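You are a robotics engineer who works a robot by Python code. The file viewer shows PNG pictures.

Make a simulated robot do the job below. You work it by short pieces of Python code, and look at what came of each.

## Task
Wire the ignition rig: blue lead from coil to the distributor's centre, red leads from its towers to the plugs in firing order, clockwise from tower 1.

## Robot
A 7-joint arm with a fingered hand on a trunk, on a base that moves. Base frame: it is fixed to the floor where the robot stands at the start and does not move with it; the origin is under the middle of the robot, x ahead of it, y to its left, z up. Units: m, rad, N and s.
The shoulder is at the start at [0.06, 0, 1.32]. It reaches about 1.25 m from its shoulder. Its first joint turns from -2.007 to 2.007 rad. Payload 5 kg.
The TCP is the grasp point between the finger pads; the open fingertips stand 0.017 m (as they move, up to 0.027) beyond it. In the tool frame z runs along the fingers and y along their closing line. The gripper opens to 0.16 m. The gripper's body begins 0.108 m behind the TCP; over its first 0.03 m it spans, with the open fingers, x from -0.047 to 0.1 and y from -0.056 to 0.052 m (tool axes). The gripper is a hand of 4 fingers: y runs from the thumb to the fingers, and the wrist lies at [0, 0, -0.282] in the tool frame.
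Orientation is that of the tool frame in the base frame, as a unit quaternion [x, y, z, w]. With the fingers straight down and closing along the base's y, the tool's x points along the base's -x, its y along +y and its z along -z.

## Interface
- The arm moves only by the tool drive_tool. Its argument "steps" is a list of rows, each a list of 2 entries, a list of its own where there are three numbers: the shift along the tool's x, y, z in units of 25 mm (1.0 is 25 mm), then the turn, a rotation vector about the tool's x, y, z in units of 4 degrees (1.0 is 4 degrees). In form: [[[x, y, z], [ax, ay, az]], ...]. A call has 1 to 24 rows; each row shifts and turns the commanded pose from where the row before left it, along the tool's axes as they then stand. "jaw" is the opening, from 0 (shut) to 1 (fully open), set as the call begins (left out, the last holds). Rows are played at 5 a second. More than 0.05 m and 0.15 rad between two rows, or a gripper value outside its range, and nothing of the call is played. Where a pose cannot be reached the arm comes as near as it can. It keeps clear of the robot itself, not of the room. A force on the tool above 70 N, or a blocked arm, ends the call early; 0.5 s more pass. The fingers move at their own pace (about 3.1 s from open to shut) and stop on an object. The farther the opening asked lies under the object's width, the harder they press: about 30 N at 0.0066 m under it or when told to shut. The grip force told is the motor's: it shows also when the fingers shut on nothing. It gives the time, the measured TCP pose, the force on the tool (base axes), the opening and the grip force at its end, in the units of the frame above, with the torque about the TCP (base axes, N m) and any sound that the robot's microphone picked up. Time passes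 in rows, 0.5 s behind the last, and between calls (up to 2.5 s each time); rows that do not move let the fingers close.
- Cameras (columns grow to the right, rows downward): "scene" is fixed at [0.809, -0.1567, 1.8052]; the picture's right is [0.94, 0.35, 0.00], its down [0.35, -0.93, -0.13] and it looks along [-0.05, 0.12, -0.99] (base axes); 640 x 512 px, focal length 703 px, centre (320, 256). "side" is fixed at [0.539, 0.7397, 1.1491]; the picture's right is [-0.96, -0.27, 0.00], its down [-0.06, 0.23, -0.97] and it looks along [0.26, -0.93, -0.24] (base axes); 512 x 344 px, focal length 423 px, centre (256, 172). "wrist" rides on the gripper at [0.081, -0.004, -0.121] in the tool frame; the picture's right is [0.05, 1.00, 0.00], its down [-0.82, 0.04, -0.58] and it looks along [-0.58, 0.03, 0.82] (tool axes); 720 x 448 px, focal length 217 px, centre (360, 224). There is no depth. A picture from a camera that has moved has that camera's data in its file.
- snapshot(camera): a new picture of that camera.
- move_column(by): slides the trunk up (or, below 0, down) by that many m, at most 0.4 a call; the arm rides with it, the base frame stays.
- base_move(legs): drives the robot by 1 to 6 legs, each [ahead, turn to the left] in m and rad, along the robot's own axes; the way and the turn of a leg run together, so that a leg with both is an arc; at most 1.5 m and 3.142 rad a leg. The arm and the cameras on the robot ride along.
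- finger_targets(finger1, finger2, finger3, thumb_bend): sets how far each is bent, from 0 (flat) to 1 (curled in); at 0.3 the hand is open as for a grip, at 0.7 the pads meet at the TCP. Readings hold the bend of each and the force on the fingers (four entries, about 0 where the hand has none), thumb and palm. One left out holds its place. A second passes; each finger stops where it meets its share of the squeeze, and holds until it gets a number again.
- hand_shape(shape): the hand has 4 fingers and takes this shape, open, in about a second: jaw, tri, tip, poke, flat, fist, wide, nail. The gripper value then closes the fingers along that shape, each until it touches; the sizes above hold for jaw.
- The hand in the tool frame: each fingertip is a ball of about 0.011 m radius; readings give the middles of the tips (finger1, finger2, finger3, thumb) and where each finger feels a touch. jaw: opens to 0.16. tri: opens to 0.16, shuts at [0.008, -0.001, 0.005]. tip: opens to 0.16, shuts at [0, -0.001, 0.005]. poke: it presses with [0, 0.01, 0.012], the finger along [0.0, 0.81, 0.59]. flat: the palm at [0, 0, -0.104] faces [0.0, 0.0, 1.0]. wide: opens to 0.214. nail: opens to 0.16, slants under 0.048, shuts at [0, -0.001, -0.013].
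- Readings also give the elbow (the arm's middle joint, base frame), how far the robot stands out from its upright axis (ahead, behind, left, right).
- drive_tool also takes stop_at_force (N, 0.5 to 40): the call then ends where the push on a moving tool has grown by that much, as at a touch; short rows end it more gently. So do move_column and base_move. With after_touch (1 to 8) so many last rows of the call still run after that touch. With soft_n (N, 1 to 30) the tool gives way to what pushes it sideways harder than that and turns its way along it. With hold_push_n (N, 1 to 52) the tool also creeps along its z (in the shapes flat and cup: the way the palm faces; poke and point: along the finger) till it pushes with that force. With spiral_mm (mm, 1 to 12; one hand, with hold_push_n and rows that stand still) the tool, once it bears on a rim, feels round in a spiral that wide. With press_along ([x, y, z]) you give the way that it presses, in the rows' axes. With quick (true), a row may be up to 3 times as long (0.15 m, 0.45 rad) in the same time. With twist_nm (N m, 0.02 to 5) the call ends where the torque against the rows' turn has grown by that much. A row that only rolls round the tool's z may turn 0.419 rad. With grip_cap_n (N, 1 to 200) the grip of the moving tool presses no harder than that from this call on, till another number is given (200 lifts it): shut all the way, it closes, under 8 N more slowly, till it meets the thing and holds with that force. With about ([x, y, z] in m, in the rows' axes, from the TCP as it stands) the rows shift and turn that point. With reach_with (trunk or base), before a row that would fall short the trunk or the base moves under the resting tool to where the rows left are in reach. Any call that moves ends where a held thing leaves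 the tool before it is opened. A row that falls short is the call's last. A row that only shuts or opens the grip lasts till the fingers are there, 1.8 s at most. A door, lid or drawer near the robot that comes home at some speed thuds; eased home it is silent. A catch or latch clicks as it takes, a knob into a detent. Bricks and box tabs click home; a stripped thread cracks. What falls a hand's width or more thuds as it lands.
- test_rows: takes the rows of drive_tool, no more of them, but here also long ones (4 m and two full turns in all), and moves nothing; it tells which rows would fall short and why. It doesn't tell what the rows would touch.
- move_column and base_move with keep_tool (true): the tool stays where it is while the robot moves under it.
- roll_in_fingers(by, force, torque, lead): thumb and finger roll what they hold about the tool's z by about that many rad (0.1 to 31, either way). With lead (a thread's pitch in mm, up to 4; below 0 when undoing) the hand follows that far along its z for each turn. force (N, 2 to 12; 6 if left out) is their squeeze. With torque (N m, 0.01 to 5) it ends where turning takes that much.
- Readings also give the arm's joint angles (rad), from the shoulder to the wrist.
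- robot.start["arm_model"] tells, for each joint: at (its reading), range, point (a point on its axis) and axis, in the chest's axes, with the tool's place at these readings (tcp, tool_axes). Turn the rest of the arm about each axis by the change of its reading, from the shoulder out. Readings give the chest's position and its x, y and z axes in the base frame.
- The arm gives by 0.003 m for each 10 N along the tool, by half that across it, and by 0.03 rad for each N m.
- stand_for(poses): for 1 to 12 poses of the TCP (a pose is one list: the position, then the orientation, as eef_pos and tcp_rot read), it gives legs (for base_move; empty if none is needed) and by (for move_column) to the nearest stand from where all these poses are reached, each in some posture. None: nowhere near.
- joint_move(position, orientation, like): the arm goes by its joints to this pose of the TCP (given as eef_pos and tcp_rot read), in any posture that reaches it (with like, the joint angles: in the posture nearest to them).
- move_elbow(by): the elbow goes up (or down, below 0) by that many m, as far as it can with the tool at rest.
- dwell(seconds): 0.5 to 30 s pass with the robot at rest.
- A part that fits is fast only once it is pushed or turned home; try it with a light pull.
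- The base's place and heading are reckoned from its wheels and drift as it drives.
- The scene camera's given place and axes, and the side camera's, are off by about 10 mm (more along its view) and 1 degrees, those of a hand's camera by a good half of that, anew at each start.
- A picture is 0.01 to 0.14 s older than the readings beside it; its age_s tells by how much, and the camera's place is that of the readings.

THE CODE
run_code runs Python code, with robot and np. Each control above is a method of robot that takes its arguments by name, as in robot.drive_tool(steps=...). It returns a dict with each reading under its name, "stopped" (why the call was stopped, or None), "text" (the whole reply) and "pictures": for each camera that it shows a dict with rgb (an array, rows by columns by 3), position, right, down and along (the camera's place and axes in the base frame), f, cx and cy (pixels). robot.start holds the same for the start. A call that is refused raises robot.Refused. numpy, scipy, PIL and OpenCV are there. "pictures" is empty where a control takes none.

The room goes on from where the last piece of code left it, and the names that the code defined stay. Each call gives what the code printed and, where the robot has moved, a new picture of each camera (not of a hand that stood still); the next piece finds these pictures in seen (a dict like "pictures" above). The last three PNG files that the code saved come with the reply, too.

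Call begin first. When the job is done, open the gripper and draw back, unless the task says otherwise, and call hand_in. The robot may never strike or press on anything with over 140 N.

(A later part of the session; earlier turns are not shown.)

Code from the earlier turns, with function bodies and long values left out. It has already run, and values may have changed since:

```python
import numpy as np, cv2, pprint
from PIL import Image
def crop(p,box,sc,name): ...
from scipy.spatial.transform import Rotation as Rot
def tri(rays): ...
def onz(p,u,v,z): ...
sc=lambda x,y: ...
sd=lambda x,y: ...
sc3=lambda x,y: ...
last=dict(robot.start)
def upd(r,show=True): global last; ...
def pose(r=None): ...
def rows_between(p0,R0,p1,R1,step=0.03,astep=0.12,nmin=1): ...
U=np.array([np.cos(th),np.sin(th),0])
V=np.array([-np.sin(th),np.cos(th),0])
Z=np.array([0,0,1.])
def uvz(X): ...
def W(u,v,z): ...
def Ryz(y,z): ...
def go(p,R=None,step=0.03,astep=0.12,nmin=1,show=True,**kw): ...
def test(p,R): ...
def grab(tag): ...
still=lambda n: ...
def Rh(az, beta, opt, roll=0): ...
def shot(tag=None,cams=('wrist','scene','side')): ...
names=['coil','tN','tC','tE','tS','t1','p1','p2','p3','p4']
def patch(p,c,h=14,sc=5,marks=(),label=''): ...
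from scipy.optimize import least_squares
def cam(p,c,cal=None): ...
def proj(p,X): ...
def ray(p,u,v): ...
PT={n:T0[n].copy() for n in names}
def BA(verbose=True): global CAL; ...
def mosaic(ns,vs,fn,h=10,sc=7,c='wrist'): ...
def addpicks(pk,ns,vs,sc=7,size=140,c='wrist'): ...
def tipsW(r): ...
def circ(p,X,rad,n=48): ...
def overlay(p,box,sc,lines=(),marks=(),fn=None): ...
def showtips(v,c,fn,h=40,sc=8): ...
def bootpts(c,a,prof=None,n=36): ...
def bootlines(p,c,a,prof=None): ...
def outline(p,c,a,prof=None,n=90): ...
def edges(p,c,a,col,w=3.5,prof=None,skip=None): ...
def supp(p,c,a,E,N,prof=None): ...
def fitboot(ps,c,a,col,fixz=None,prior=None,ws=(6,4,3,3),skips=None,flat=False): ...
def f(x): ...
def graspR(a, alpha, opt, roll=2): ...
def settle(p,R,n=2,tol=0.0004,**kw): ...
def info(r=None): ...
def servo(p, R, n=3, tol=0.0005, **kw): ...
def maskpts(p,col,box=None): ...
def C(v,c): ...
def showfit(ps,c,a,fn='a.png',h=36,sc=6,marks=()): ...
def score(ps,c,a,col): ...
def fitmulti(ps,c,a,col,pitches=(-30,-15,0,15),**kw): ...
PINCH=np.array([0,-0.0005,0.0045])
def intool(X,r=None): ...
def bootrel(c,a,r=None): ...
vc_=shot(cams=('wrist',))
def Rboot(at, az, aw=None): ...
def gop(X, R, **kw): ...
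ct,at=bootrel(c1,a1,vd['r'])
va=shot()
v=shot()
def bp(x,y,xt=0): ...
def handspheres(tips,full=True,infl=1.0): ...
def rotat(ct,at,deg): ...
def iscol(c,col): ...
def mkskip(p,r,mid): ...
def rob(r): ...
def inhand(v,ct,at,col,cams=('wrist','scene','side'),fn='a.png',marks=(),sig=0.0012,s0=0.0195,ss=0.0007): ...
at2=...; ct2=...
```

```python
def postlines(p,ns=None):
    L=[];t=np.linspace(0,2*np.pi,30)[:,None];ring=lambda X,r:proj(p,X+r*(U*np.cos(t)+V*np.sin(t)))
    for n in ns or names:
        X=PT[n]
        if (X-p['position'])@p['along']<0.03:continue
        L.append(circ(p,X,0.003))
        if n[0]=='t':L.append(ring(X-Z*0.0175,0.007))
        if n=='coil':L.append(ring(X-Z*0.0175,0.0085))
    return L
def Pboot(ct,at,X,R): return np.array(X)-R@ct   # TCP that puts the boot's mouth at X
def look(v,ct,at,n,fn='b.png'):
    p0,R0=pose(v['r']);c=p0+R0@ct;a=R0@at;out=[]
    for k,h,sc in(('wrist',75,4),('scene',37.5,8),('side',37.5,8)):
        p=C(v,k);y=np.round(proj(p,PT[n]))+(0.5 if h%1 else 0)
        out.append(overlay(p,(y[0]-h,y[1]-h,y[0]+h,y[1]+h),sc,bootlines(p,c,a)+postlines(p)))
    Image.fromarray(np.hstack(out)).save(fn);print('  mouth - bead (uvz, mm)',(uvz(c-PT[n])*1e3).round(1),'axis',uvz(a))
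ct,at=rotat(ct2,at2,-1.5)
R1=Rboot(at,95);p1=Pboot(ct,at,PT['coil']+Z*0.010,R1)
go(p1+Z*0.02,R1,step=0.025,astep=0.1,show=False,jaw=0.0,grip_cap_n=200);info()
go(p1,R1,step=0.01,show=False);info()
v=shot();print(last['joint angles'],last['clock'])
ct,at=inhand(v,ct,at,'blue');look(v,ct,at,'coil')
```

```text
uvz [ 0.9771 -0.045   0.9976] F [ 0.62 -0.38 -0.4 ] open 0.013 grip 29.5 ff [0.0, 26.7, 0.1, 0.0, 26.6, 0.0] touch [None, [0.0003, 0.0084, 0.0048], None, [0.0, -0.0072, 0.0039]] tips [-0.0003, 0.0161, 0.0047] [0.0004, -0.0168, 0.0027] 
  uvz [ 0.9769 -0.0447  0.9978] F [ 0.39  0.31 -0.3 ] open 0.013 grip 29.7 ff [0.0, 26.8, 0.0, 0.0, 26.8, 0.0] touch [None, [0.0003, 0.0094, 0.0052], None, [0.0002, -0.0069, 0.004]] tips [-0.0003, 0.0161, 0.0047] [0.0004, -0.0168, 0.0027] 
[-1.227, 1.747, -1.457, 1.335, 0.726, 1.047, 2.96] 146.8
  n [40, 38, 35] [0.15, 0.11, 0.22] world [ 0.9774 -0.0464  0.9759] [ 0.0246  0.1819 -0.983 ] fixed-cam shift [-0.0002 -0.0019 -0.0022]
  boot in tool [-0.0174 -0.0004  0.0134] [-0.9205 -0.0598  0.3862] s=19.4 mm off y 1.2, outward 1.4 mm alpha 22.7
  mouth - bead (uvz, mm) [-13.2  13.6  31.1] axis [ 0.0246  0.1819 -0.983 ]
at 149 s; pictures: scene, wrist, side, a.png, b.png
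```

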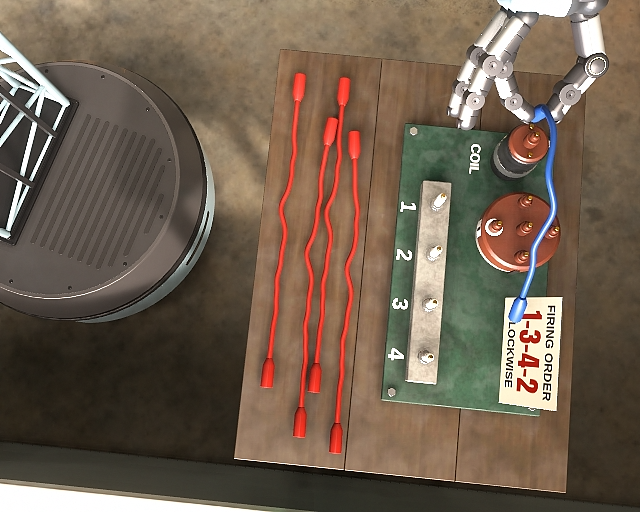

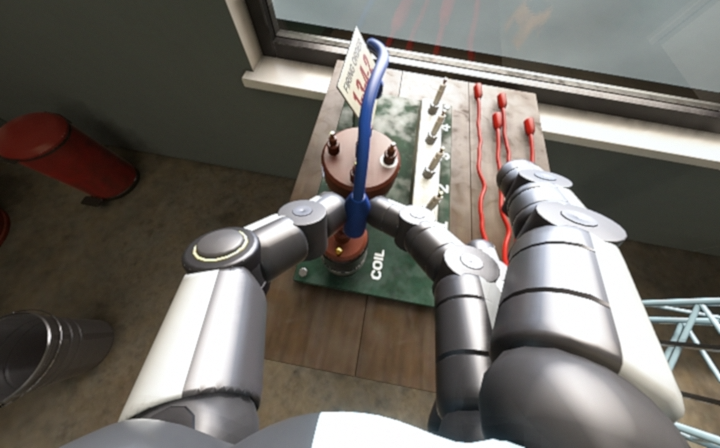

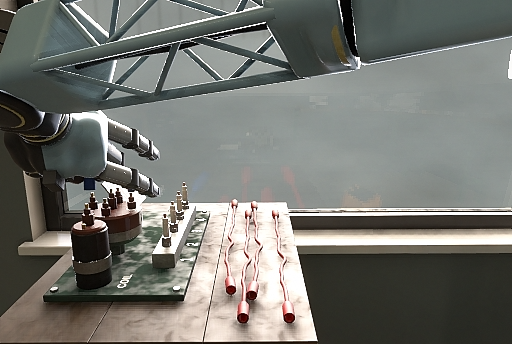

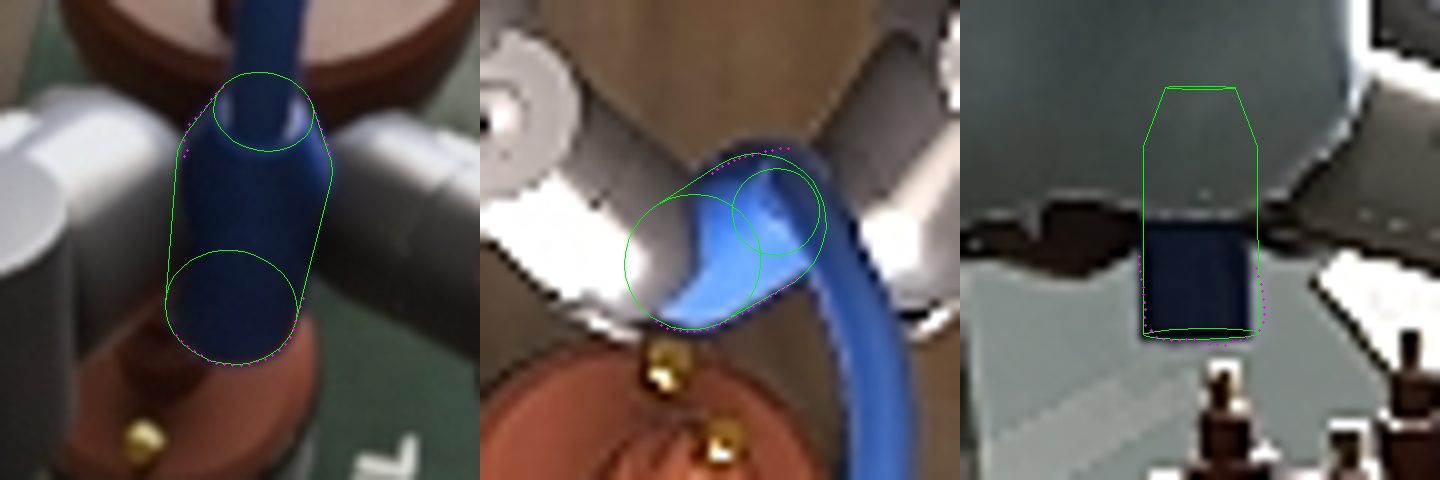

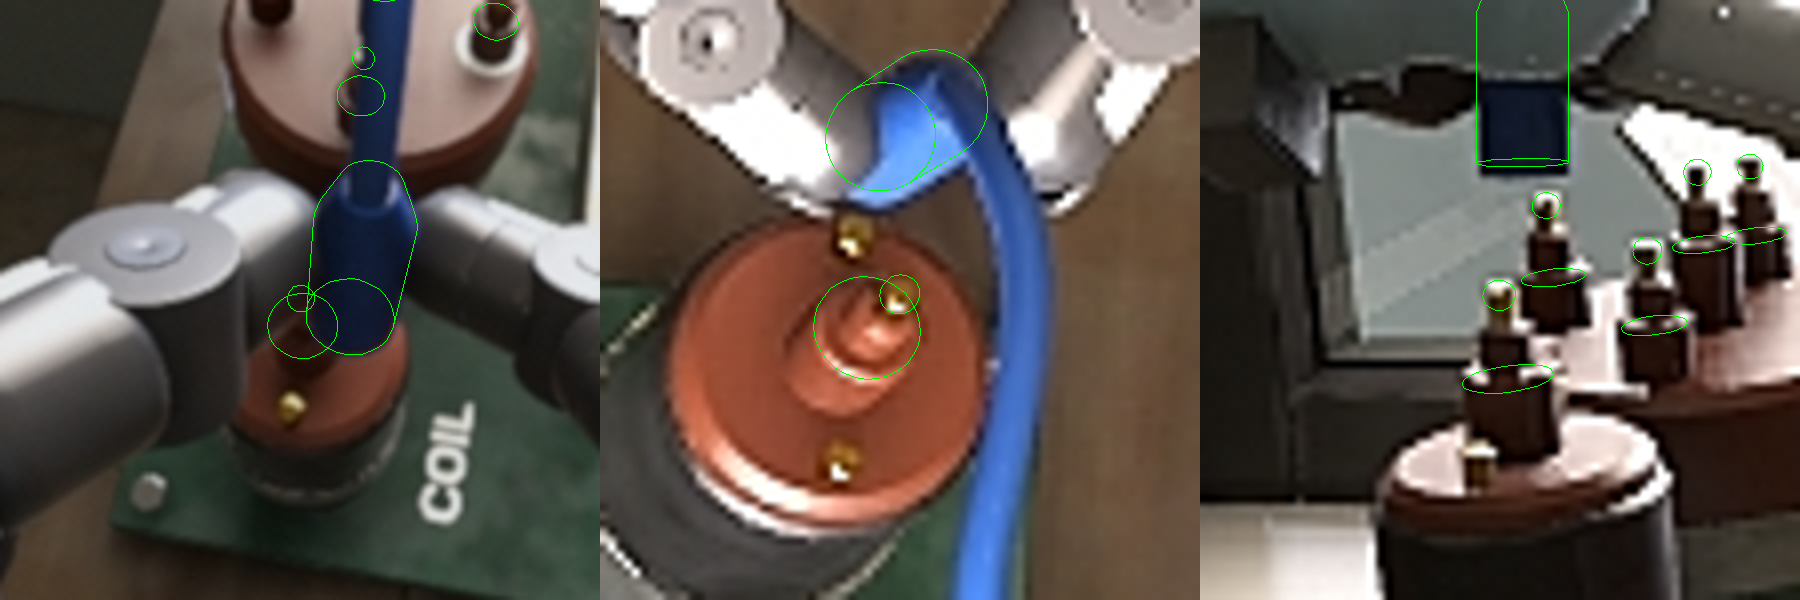

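```python
AM=robot.start['arm_model'];qa=np.array(AM['at']);rng=np.array(AM['range'])
def FK(q,chest=None):
    chest=np.array(last['chest position']) if chest is None else chest
    Rr=np.eye(3);t=np.zeros(3);J=[]
    for i in range(7):
        ax=np.array(AM['axis'][i]);ax/=np.linalg.norm(ax);pt_=np.array(AM['point'][i]);J.append(Rr@pt_+t+chest)
        Ri=Rot.from_rotvec(ax*(q[i]-qa[i])).as_matrix();t=Rr@(pt_-Ri@pt_)+t;Rr=Rr@Ri
    return Rr@np.array(AM['tcp'])+t+chest,Rr@np.array(AM['tool_axes']).T,J
def IK(p,R,q0,q3=None,chest=None):
    def f(q):
        pp,RR,J=FK(q,chest);r=[(pp-p)*10,Rot.from_matrix(RR.T@R).as_rotvec(),(q-q0)*0.002]
        if q3 is not None:r.append([(q[2]-q3)*0.1])
        return np.concatenate(r)
    o=least_squares(f,q0);pp,RR,J=FK(o.x,chest);return o.x,np.linalg.norm(pp-p),J
print(FK(last['joint angles'])[0],last['eef_pos'],last['chest position'])
q0=np.array(last['joint angles'])
for az in(90,100,115,130):
    ctt,att=rotat(ct,at,-5);R1=Rboot(att,az);p1=Pboot(ctt,att,PT['coil'],R1);q=q0.copy()
    for q3 in(-1.8,-1.45,-1.0,-0.5,0):
        q,e,J=IK(p1,R1,q,q3);print(az,q.round(2),round(e,4),uvz(J[3]).round(2))
```

```text
[0.9542 0.2144 0.9981] [0.9541, 0.2147, 0.9978] [0.1401, 0.001, 1.3185]
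90 [-1.08  2.04 -1.8   1.01  0.81  1.4   3.1 ] 0.0 [0.53 0.25 1.1 ]
90 [-1.09  1.86 -1.45  1.01  0.44  1.29  3.26] 0.0 [0.55 0.27 1.17]
90 [-1.01  1.63 -1.    1.01 -0.1   1.24  3.53] 0.0 [0.58 0.26 1.27]
90 [-0.82  1.46 -0.5   1.01 -0.65  1.35  3.79] 0.0 [0.63 0.2  1.34]
90 [-0.59  1.4  -0.    1.01 -1.13  1.55  3.96] 0.0 [0.67 0.11 1.36]
100 [-1.2   2.1  -1.8   1.21  0.91  1.2   2.95] 0.0 [0.49 0.27 1.07]
100 [-1.21  1.88 -1.45  1.21  0.49  1.05  3.15] 0.0 [0.5  0.31 1.16]
100 [-1.11  1.6  -1.    1.21 -0.16  0.99  3.53] 0.0 [0.55 0.3  1.28]
100 [-0.88  1.39 -0.5   1.21 -0.79  1.15  3.87] 0.0 [0.61 0.22 1.37]
100 [-0.6   1.32 -0.    1.21 -1.26  1.41  4.03] 0.0 [0.66 0.11 1.4 ]
115 [-1.34  2.22 -1.8   1.47  1.16  0.95  2.69] 0.0 [0.42 0.28 1.02]
115 [-1.36  1.94 -1.45  1.47  0.66  0.71  2.94] 0.0 [0.45 0.34 1.13]
115 [-1.22  1.57 -1.    1.47 -0.33  0.63  3.62] 0.0 [0.51 0.34 1.3 ]
115 [-0.94  1.31 -0.5   1.47 -1.09  0.91  4.07] 0.0 [0.59 0.24 1.41]
115 [-0.61  1.22 -0.    1.47 -1.52  1.25  4.18] 0.0 [0.65 0.11 1.45]
130 [-1.44  2.36 -1.8   1.68  1.55  0.77  2.33] 0.0 [0.37 0.26 0.97]
130 [-1.46  2.02 -1.45  1.68  1.12  0.42  2.48] 0.0 [0.4  0.35 1.1 ]
130 [-1.29  1.56 -1.    1.68 -0.83  0.32  4.06] 0.0 [0.48 0.36 1.3 ]
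130 [-0.96  1.25 -0.5   1.68 -1.55  0.77  4.4 ] 0.0 [0.58 0.24 1.44]
130 [-0.58  1.16 -0.    1.68 -1.85  1.16  4.34] 0.0 [0.64 0.1  1.48]
at 149 s; pictures: none, as the robot has not moved
```

```python
for az in(100,110,120,135,160,180):
    ctt,att=rotat(ct,at,-5);R1=Rboot(att,az);p1=Pboot(ctt,att,PT['coil']-Z*0.015,R1)
    p0,R0=pose();pm=p1+Z*0.03
    rows=rows_between(p0,R0,pm,R1,0.02,0.12)+rows_between(pm,R1,p1,R1,0.015)
    print(az,robot.test_rows(steps=rows[:24])['text'].split('fingertips')[0])
p0,R0=pose();print(np.degrees(np.arctan2(*(-uvz(R0[:,2]))[[1,0]])))
overlay(v['wrist'],(320,10,420,150),6,fn='a.png');overlay(v['scene'],(480,260,570,350),8,fn='b.png');
```

```text
100 would fall short: row 1, 2, 3, 5, 6 (row 1: the arm would meet the robot's body; short by 0.008 m and 0.087 rad; another posture of the arm reaches the last pose; with reach_with the robot looks for a place from which the rows are in reach)

110 would fall short: row 2, 3, 4, 5, 6, 7 (row 2: the arm would meet the robot's body; short by 0.005 m and 0.087 rad; another posture of the arm reaches the last pose; with reach_with the robot looks for a place from which the rows are in reach)

120 would fall short: row 4, 5, 6, 7, 8 (row 4: the arm would meet the robot's body; short by 0.004 m and 0.105 rad; another posture of the arm reaches the last pose; with reach_with the robot looks for a place from which the rows are in reach)

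135 would fall short: row 7, 8, 9, 10 (row 7: the arm would meet the robot's body; short by 0.004 m and 0.105 rad; another posture of the arm reaches the last pose; with reach_with the robot looks for a place from which the rows are in reach)

160 every row is in reach

180 every row is in reach

97.45432605070393
at 154 s; pictures: scene, wrist, side, a.png, b.png
```

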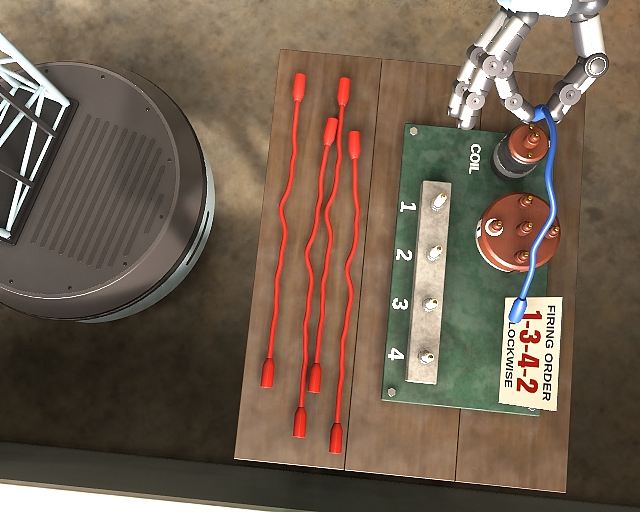

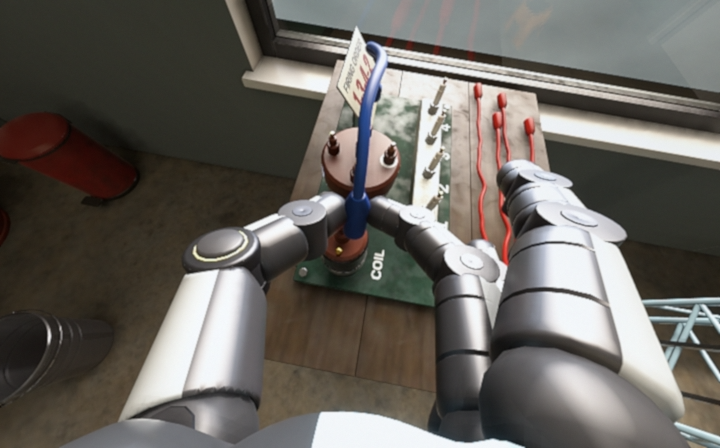

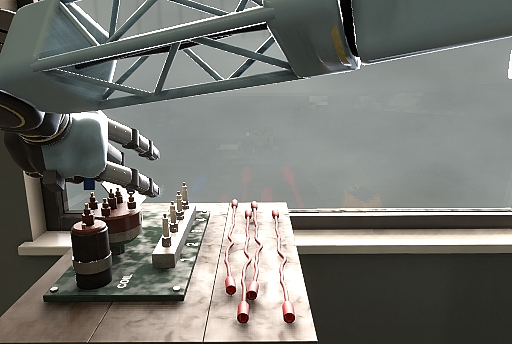

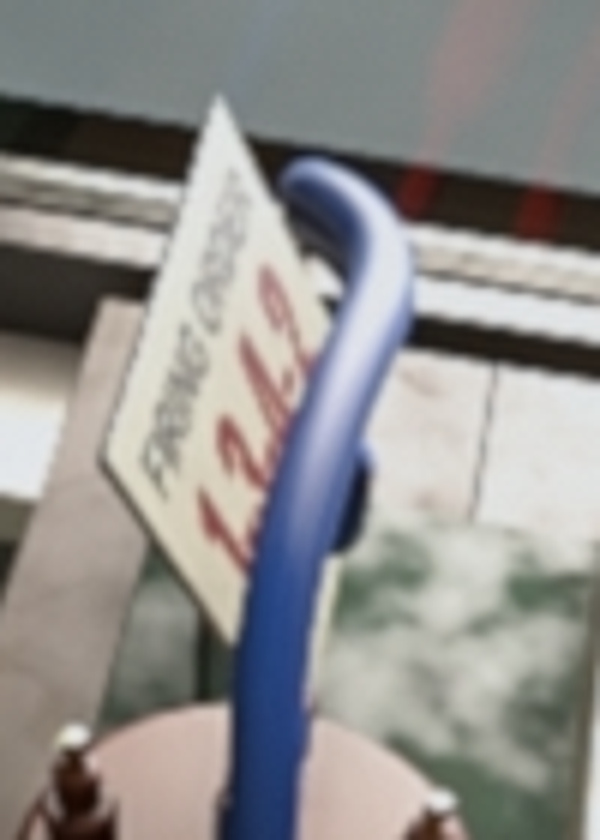

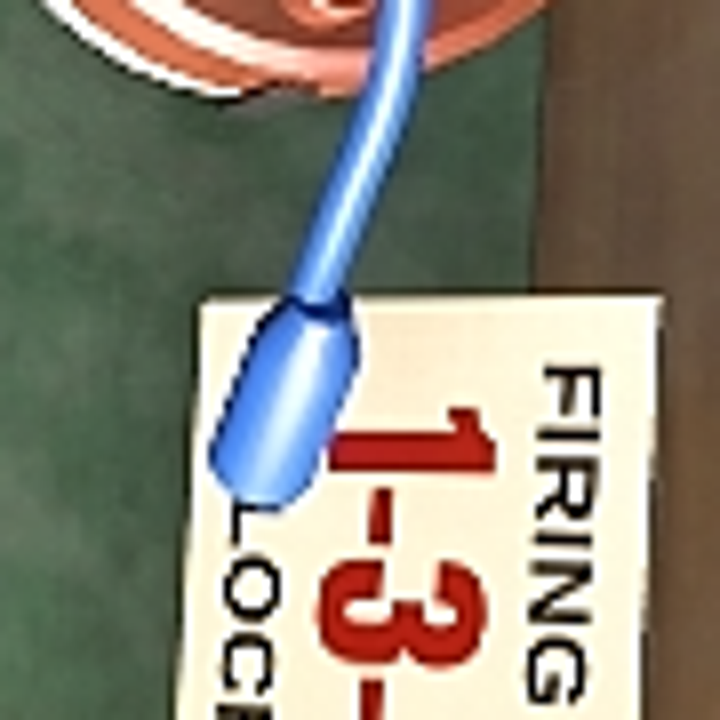

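```python
seated=set()
def sd_box(X,lo,hi):
    q=np.maximum(np.array(lo)-X,X-np.array(hi));return np.linalg.norm(np.maximum(q,0),axis=1)+np.minimum(q.max(1),0)
def sd_cyl(X,c,r,z0,z1):
    q=np.c_[np.linalg.norm(X[:,:2]-np.array(c)[:2],axis=1)-r,np.maximum(z0-X[:,2],X[:,2]-z1)];return np.linalg.norm(np.maximum(q,0),axis=1)+np.minimum(q.max(1),0)
RW=np.array([U,V,Z])
def envd(X,ignore=()):
    D={'table':sd_box(X,(0.643,-0.515,0.76),(1.102,0.085,0.80)),'board':sd_box(X,(0.838,-0.412,0.8),(1.052,-0.019,0.813)),'block':sd_box(X,(0.865,-0.385,0.8),(0.907,-0.105,0.846)),
       'cap':sd_cyl(X,(0.991,-0.175),0.054,0.8,0.898),'coilbody':sd_cyl(X,(0.9905,-0.06),0.031,0.8,0.911),'studs':np.minimum(sd_cyl(X,(0.9905,-0.04),0.003,0.9,0.921),sd_cyl(X,(0.9905,-0.08),0.003,0.9,0.921)),
       'wall':X[:,1]+np.where(X[:,2]<0.80,0.54,0.60)}
    e=np.array([0.053,0,0.075]);L=np.linalg.norm(e);e/=L;n=np.array([-e[2],0,e[0]]);Y=X-[0.988,0,0.85]
    D['card']=sd_box(np.c_[Y@e,Y[:,1],Y@n],(0,-0.40,-0.004),(L,-0.259,0))
    for n_ in names:
        if n_ in ignore:continue
        P=uvz(PT[n_])
        d=np.minimum(sd_cyl(X,P,0.005,0.8,P[2]+0.002),sd_cyl(X,P,0.0085 if n_=='coil' else 0.0075,0.8,P[2]-(0.0175 if n_[0]!='p' else 0.037)))
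        if n_ in seated:d=np.minimum(d,sd_cyl(X,P,0.0085,P[2]-0.018,P[2]+0.02));D[n_+'_cable']=sd_cyl(X,P,0.003,P[2],P[2]+0.05)
        D[n_]=d
    return D
TIPG=[[0.03,0.095,0.0047],[0,0.0161,0.0047],[-0.03,0.095,0.0047],[0,-0.0175,0.0035]]
def TIPO(o): return [[0.03,0.1245,-0.0153],[0,o/2+0.0105,0.0058],[-0.03,0.1245,-0.0153],[0,-o/2-0.0125,0.004]]
def clear(p,R,tips=TIPG,ignore=(),k=4):
    S=handspheres(tips,infl=1.15);X=(S[:,:3]@R.T+p)@RW.T;D=envd(X,ignore)
    o=sorted((float((d-S[:,3]).min()),n) for n,d in D.items())
    return ' '.join('%s %.0f'%(n,d*1e3) for d,n in o[:k])
for az in(135,150,160,170):
    for da in(-4,-10):
        ctt,att=rotat(ct,at,da);R1=Rboot(att,az);p1=Pboot(ctt,att,PT['coil']-Z*0.0175,R1)
        print(az,da,clear(p1,R1,ignore=['coil']),'| open',clear(p1,R1,TIPO(0.04),ignore=['coil']))
print(uvz(tri([ray(C(v,'wrist'),377.5,97),ray(C(v,'scene'),511.9,320)])[0]))
v9=dict(r=v['r'],wrist=seen['wrist'],scene=seen['scene'],side=seen['side'])
ct,at=inhand(v9,ct,at,'blue')
```

```text
135 -4 studs 14 coilbody 23 p1 29 cap 36 | open studs 19 coilbody 22 p1 22 tN 49
135 -10 studs 14 coilbody 23 p1 29 cap 34 | open studs 19 p1 19 coilbody 22 tN 49
150 -4 studs 13 cap 19 coilbody 23 t1 27 | open studs 16 coilbody 22 p1 24 cap 39
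150 -10 studs 13 cap 17 coilbody 23 t1 24 | open studs 16 p1 20 coilbody 22 cap 36
160 -4 studs 13 t1 14 cap 16 coilbody 23 | open studs 15 t1 19 coilbody 22 cap 27
160 -10 t1 12 studs 13 cap 15 coilbody 23 | open studs 15 t1 17 coilbody 22 p1 24
170 -4 t1 9 studs 13 tN 14 cap 16 | open t1 -1 studs 14 coilbody 22 cap 24
170 -10 t1 9 tN 12 studs 13 tC 15 | open t1 -3 studs 14 cap 21 coilbody 22
[ 0.987  -0.2922  0.8942]
  n [40, 35, 35] [0.24, 0.27, 0.12] world [ 0.9768 -0.0451  0.9762] [-0.0022  0.2288 -0.9735] fixed-cam shift [-0.0001 -0.0018 -0.0023]
  boot in tool [-0.0179 -0.0001  0.0121] [-0.9399 -0.0395  0.3391] s=19.4 mm off y 1.2, outward 1.0 mm alpha 19.8
at 154 s; pictures: a.png
```

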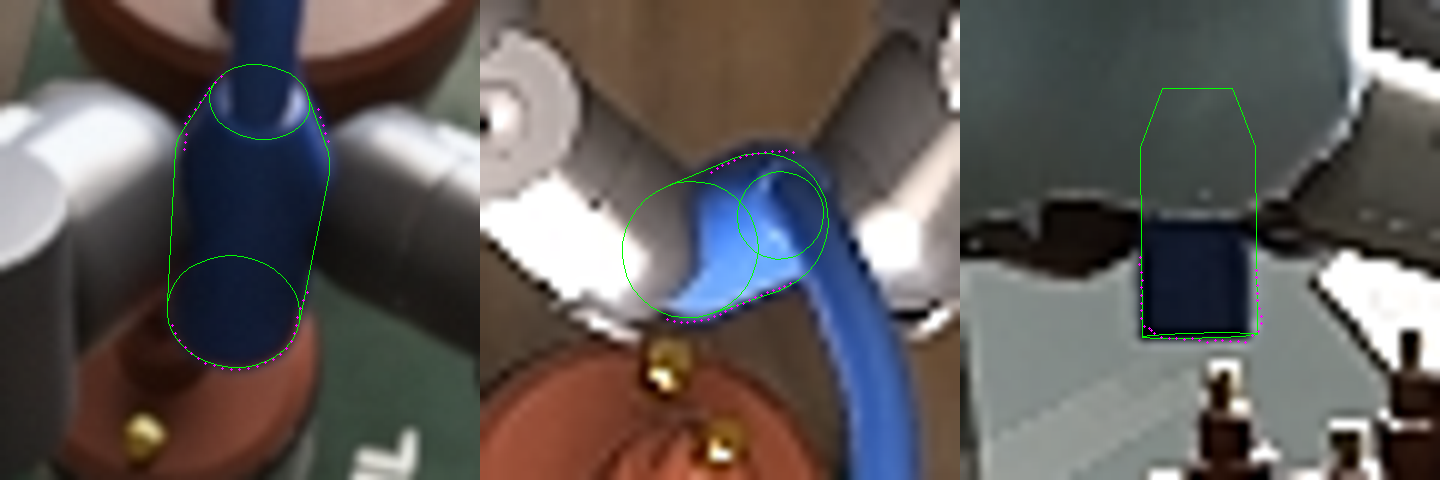

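```python
def go(p,R=None,step=0.03,astep=0.12,nmin=1,show=False,**kw):
    p0,R0=pose()
    if R is None: R=R0
    p=np.array(p,float);rows=rows_between(p0,R0,p,R,step,astep,nmin)
    while rows:
        r=robot.drive_tool(steps=rows[:24],**kw); rows=rows[24:];upd(r,False)
        if r['stopped']: break
    p0,R0=pose();e=np.linalg.norm(p0-p);ea=Rot.from_matrix(R0.T@R).magnitude()
    if not r['stopped'] and (e>0.006 or ea>0.03): print('  !! off by',round(e,4),round(ea,3),r['text'].split('\n')[-1][:200])
    for k in r:
        if k not in KNOWN and not k.startswith('stopped'): print('  >>',k,r[k])
    return r
KNOWN=set(robot.start)|{'touch','mean force',"joints allow a turn about the tool's z of"}
ct,at=rotat(ct,at,-2)
R1=Rboot(at,160);p1=Pboot(ct,at,PT['coil']+Z*0.014,R1)
go(p1,R1,step=0.025,astep=0.09);info()
v=shot();print(last['joint angles'],last['clock'])
ct,at=inhand(v,ct,at,'blue');look(v,ct,at,'coil')
```

```text
uvz [ 0.9854 -0.0577  0.9805] F [ 0.07 -0.12  0.2 ] open 0.0129 grip 30.0 ff [0.1, 27.5, 0.0, 0.0, 26.7, 0.1] touch [None, [0.0002, 0.0078, 0.005], None, [-0.0002, -0.0084, 0.0041]] tips [0.0004, 0.0155, 0.0055] [0.0004, -0.0168, 0.0027] 
[-1.222, 1.506, -0.935, 1.963, 0.463, -0.693, 2.519] 161.2
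  n [44, 27, 1] [0.14, 0.46, 0.31] world [ 0.9868 -0.0608  0.9591] [-0.05    0.015  -0.9986] fixed-cam shift [ 0.0009 -0.0029 -0.0009]
  boot in tool [-0.0198  0.0017  0.0086] [-0.966  -0.034   0.2562] s=20.1 mm off y 2.8, outward -1.1 mm alpha 14.8
  mouth - bead (uvz, mm) [-3.7 -0.9 14.3] axis [-0.05    0.015  -0.9986]
at 163 s; pictures: scene, wrist, side, a.png, b.png
```

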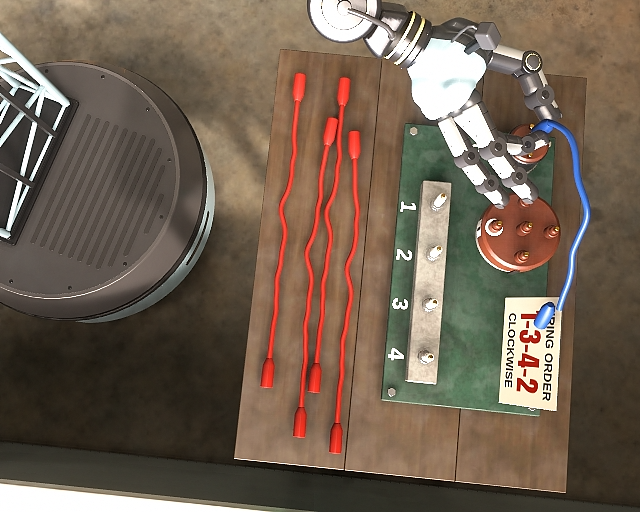

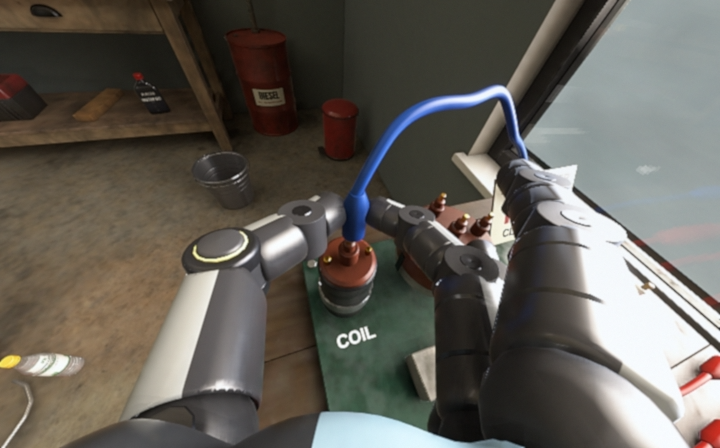

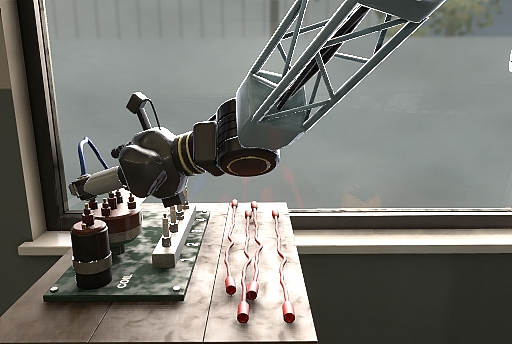

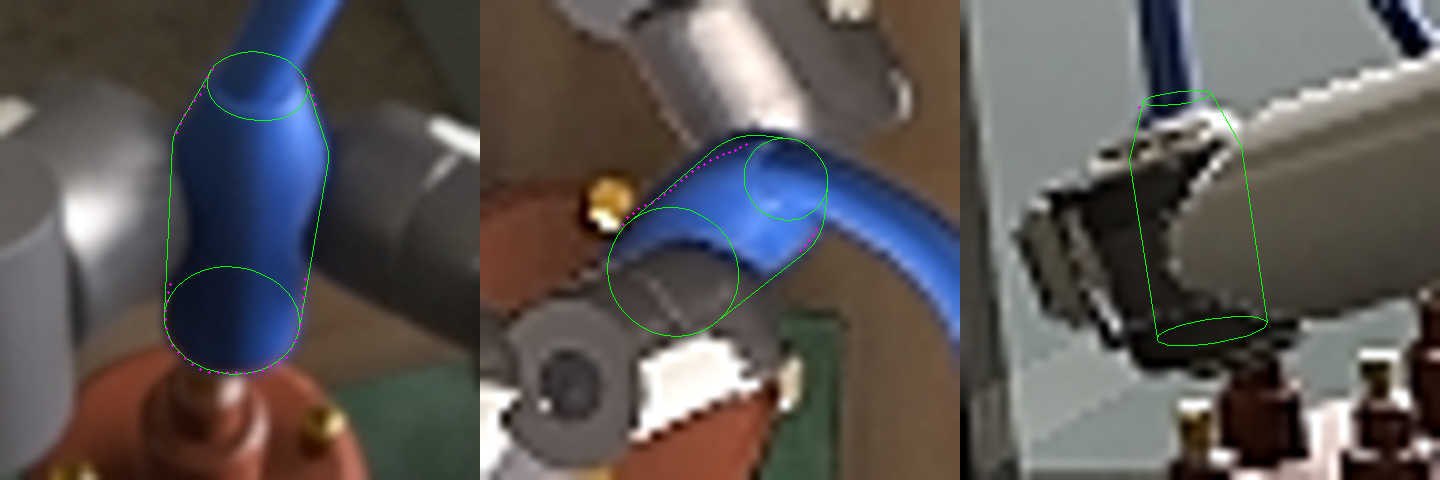

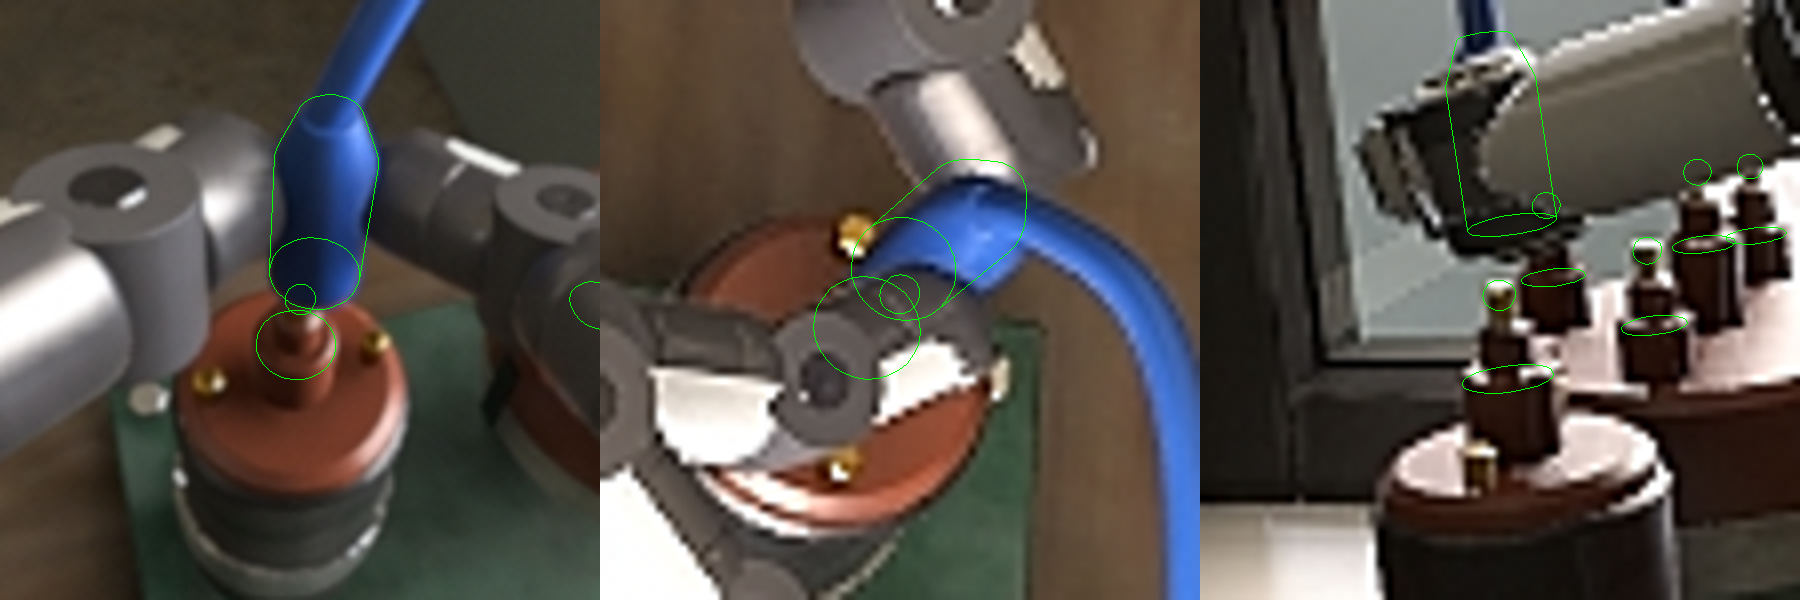

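```python
def rel(d,n=1,**kw):
    # world shift in n equal rows from the commanded pose
    p0,R0=pose();d=R0.T@np.array(d,float)/n/0.025
    r=robot.drive_tool(steps=[[list(map(float,d)),[0,0,0]]]*n+kw.pop('tail',[]),**kw);upd(r,False)
    for k in r:
        if k not in KNOWN and not k.startswith('stopped'): print('  >>',k,r[k])
    return r
def mouth(n,ct_=None):
    p0,R0=pose();print('  mouth - bead',(uvz(p0+R0@(ct if ct_ is None else ct_)-PT[n])*1e3).round(1))
rel(W(0.0015,0.001,-0.005),2);info();mouth('coil')
rel(W(0,0,-0.024),12,stop_at_force=3);info();mouth('coil')
v=shot();info();print(last['clock'])
ct,at=inhand(v,ct,at,'blue');look(v,ct,at,'coil')
```

```text
uvz [ 0.9861 -0.057   0.9754] F [ 0.55 -0.25 -0.7 ] open 0.0123 grip 30.0 ff [0.1, 27.5, 0.1, 0.0, 27.8, 0.0] touch [None, [-0.0008, 0.0079, 0.0049], None, [-0.0005, -0.0082, 0.0045]] tips [0.0004, 0.0155, 0.0055] [-0.001, -0.0176, 0.004] 
  mouth - bead [-3.2 -0.1  9.2]
  uvz [ 0.9872 -0.0568  0.9633] F [ 2.73 -0.64 -0.3 ] open 0.0123 grip 30.7 ff [0.1, 26.6, 0.1, 0.0, 26.8, 0.0] touch [None, [-0.0007, 0.0076, 0.0056], None, [0.0005, -0.0083, 0.0034]] tips [0.0004, 0.0155, 0.0055] [-0.001, -0.0176, 0.004] stopped in row 8: the force on the tool changed by as much as was asked; the commanded pose now lies on the row's line, as far along as the tool got
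  mouth - bead [-2.   0.1 -2.9]
  uvz [ 0.9872 -0.0568  0.9633] F [ 2.55 -0.4  -0.69] open 0.0123 grip 30.1 ff [0.0, 26.7, 0.0, 0.0, 26.8, 0.1] touch [None, [0.0008, 0.0081, 0.0049], None, [-0.0003, -0.0084, 0.0038]] tips [0.0004, 0.0155, 0.0055] [-0.001, -0.0176, 0.004] 
169.7
  n [52, 35, 2] [0.26, 0.49, 0.36] world [ 0.9884 -0.0607  0.9424] [-0.1174  0.0436 -0.9921] fixed-cam shift [ 0.0014 -0.0018 -0.0003]
  boot in tool [-0.0193  0.0025  0.0087] [-0.9824 -0.0386  0.183 ] s=19.6 mm off y 3.8, outward 0.6 mm alpha 10.5
  mouth - bead (uvz, mm) [-2.1 -0.8 -2.4] axis [-0.1174  0.0436 -0.9921]
at 170 s; pictures: scene, wrist, side, a.png, b.png
```

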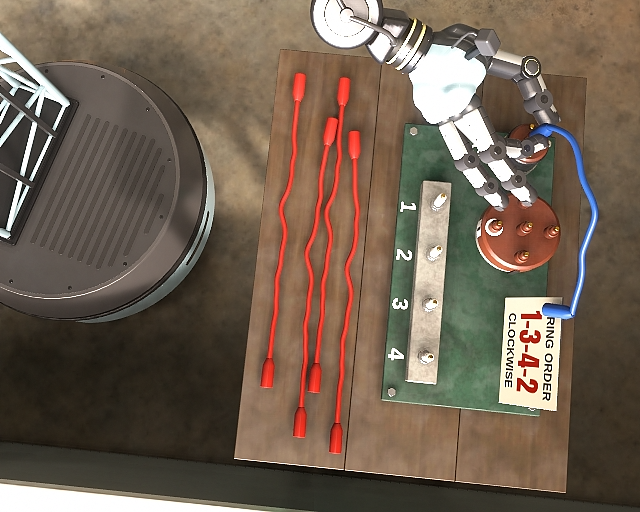

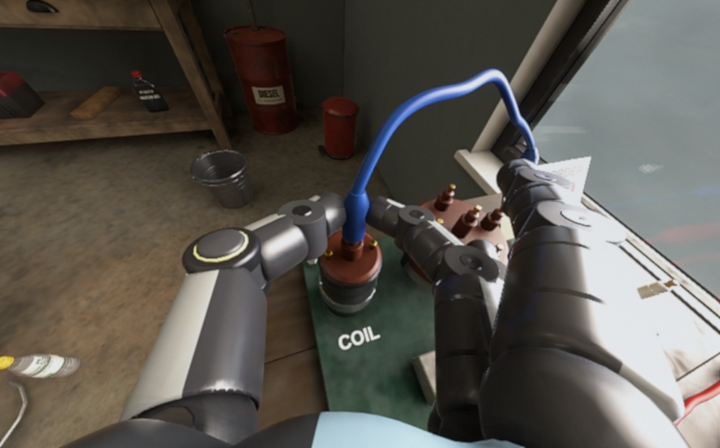

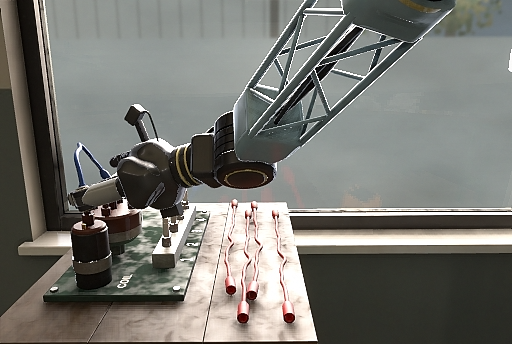

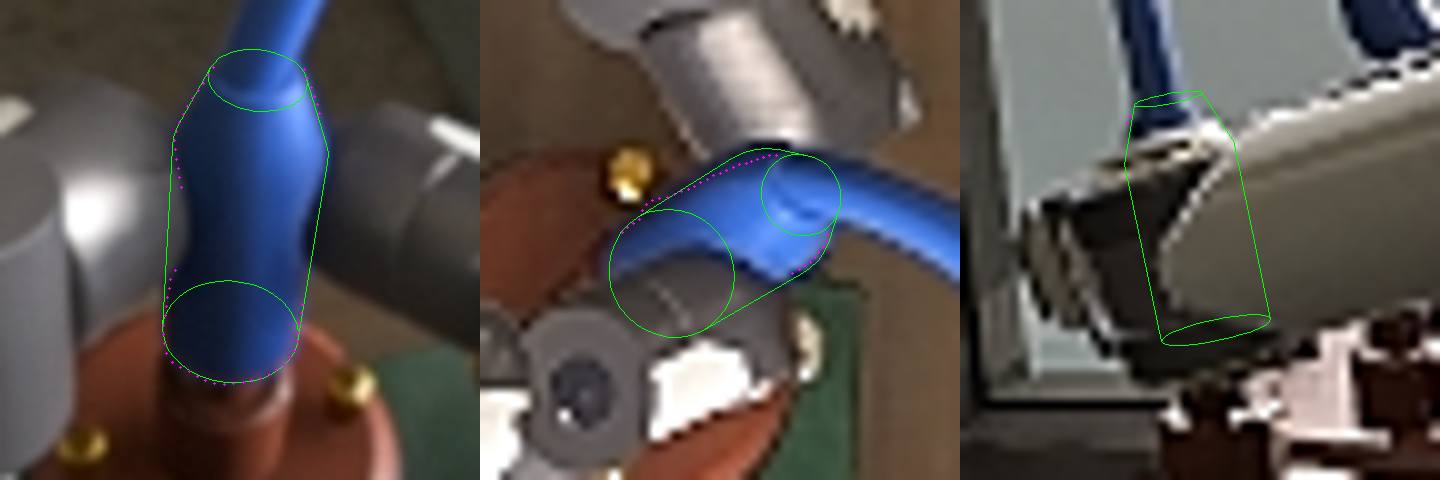

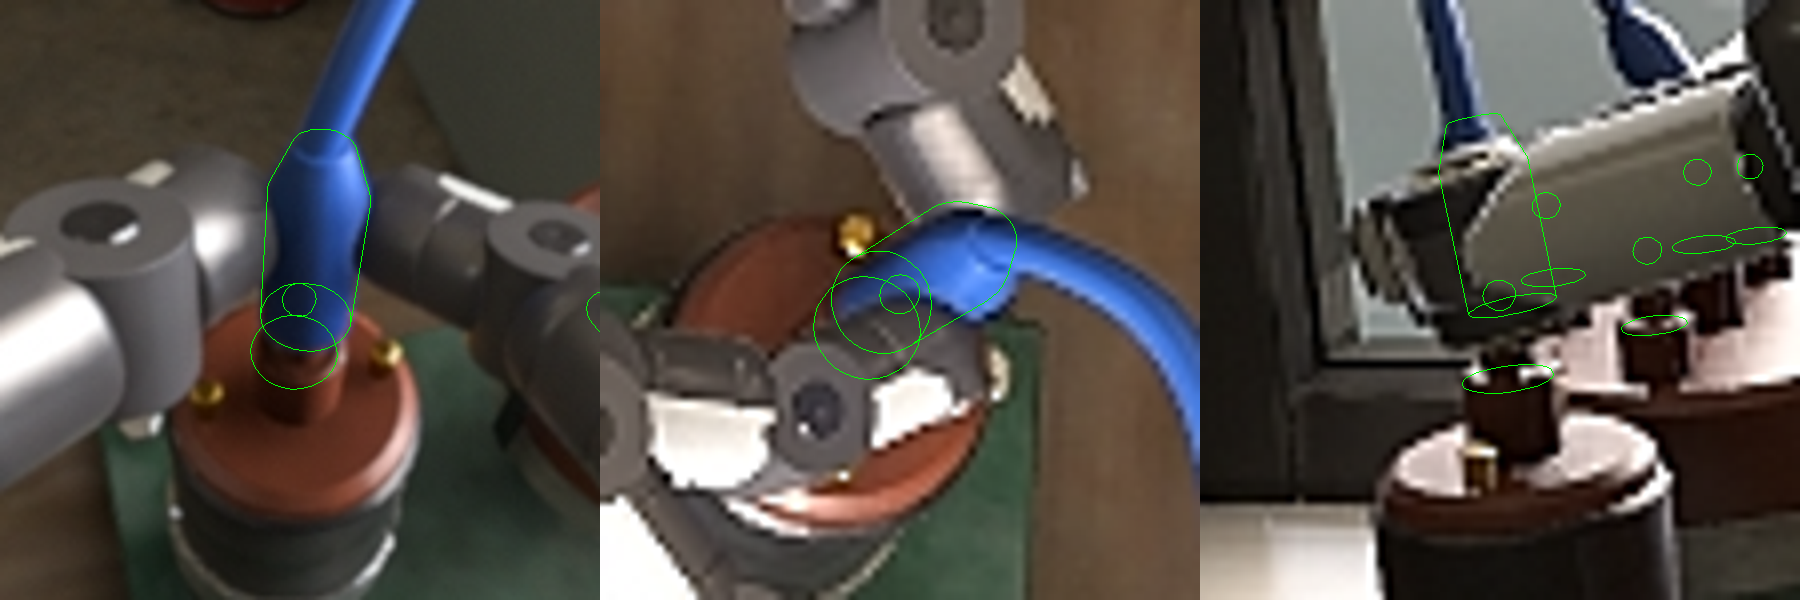

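```python
rel(W(0,0,-0.018),12,stop_at_force=8);info();mouth('coil');print(last['text'].split('\n')[-1], last['ft_torque'])
v=shot();info();print(last['clock'])
ct,at=inhand(v,ct,at,'blue');look(v,ct,at,'coil')
```

```text
uvz [ 0.9885 -0.0576  0.9585] F [ 1.91 -0.21  1.3 ] open 0.0123 grip 30.2 ff [0.1, 26.8, 0.1, 0.1, 27.0, 0.0] touch [None, [0.0001, 0.008, 0.0047], None, [0.0005, -0.0075, 0.0043]] tips [0.0004, 0.0155, 0.0055] [-0.001, -0.0176, 0.004] stopped in row 7: the force on the tool changed by as much as was asked; the commanded pose now lies on the row's line, as far along as the tool got
  mouth - bead [-0.8 -1.5 -7.2]
stopped in row 7: the force on the tool changed by as much as was asked; the commanded pose now lies on the row's line, as far along as the tool got [0.05, -0.02, 0.0]
  uvz [ 0.9881 -0.0577  0.9585] F [ 2.58 -0.72  1.64] open 0.0123 grip 30.3 ff [0.1, 26.5, 0.1, 0.0, 27.1, 0.0] touch [None, [-0.0001, 0.0077, 0.0056], None, [0.0, -0.0078, 0.0043]] tips [0.0004, 0.0155, 0.0055] [-0.001, -0.0176, 0.004] 
172.0
  n [49, 35, 2] [0.25, 0.26, 0.81] world [ 0.9884 -0.0601  0.9369] [-0.0952  0.0449 -0.9944] fixed-cam shift [ 0.0009 -0.0025 -0.0009]
  boot in tool [-0.0203  0.0014  0.0076] [-0.9782 -0.0472  0.2021] s=20.4 mm off y 2.9, outward -1.0 mm alpha 11.7
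  mouth - bead (uvz, mm) [-2.1 -0.1 -7.9] axis [-0.0952  0.0449 -0.9944]
at 172 s; pictures: scene, wrist, side, a.png, b.png
```

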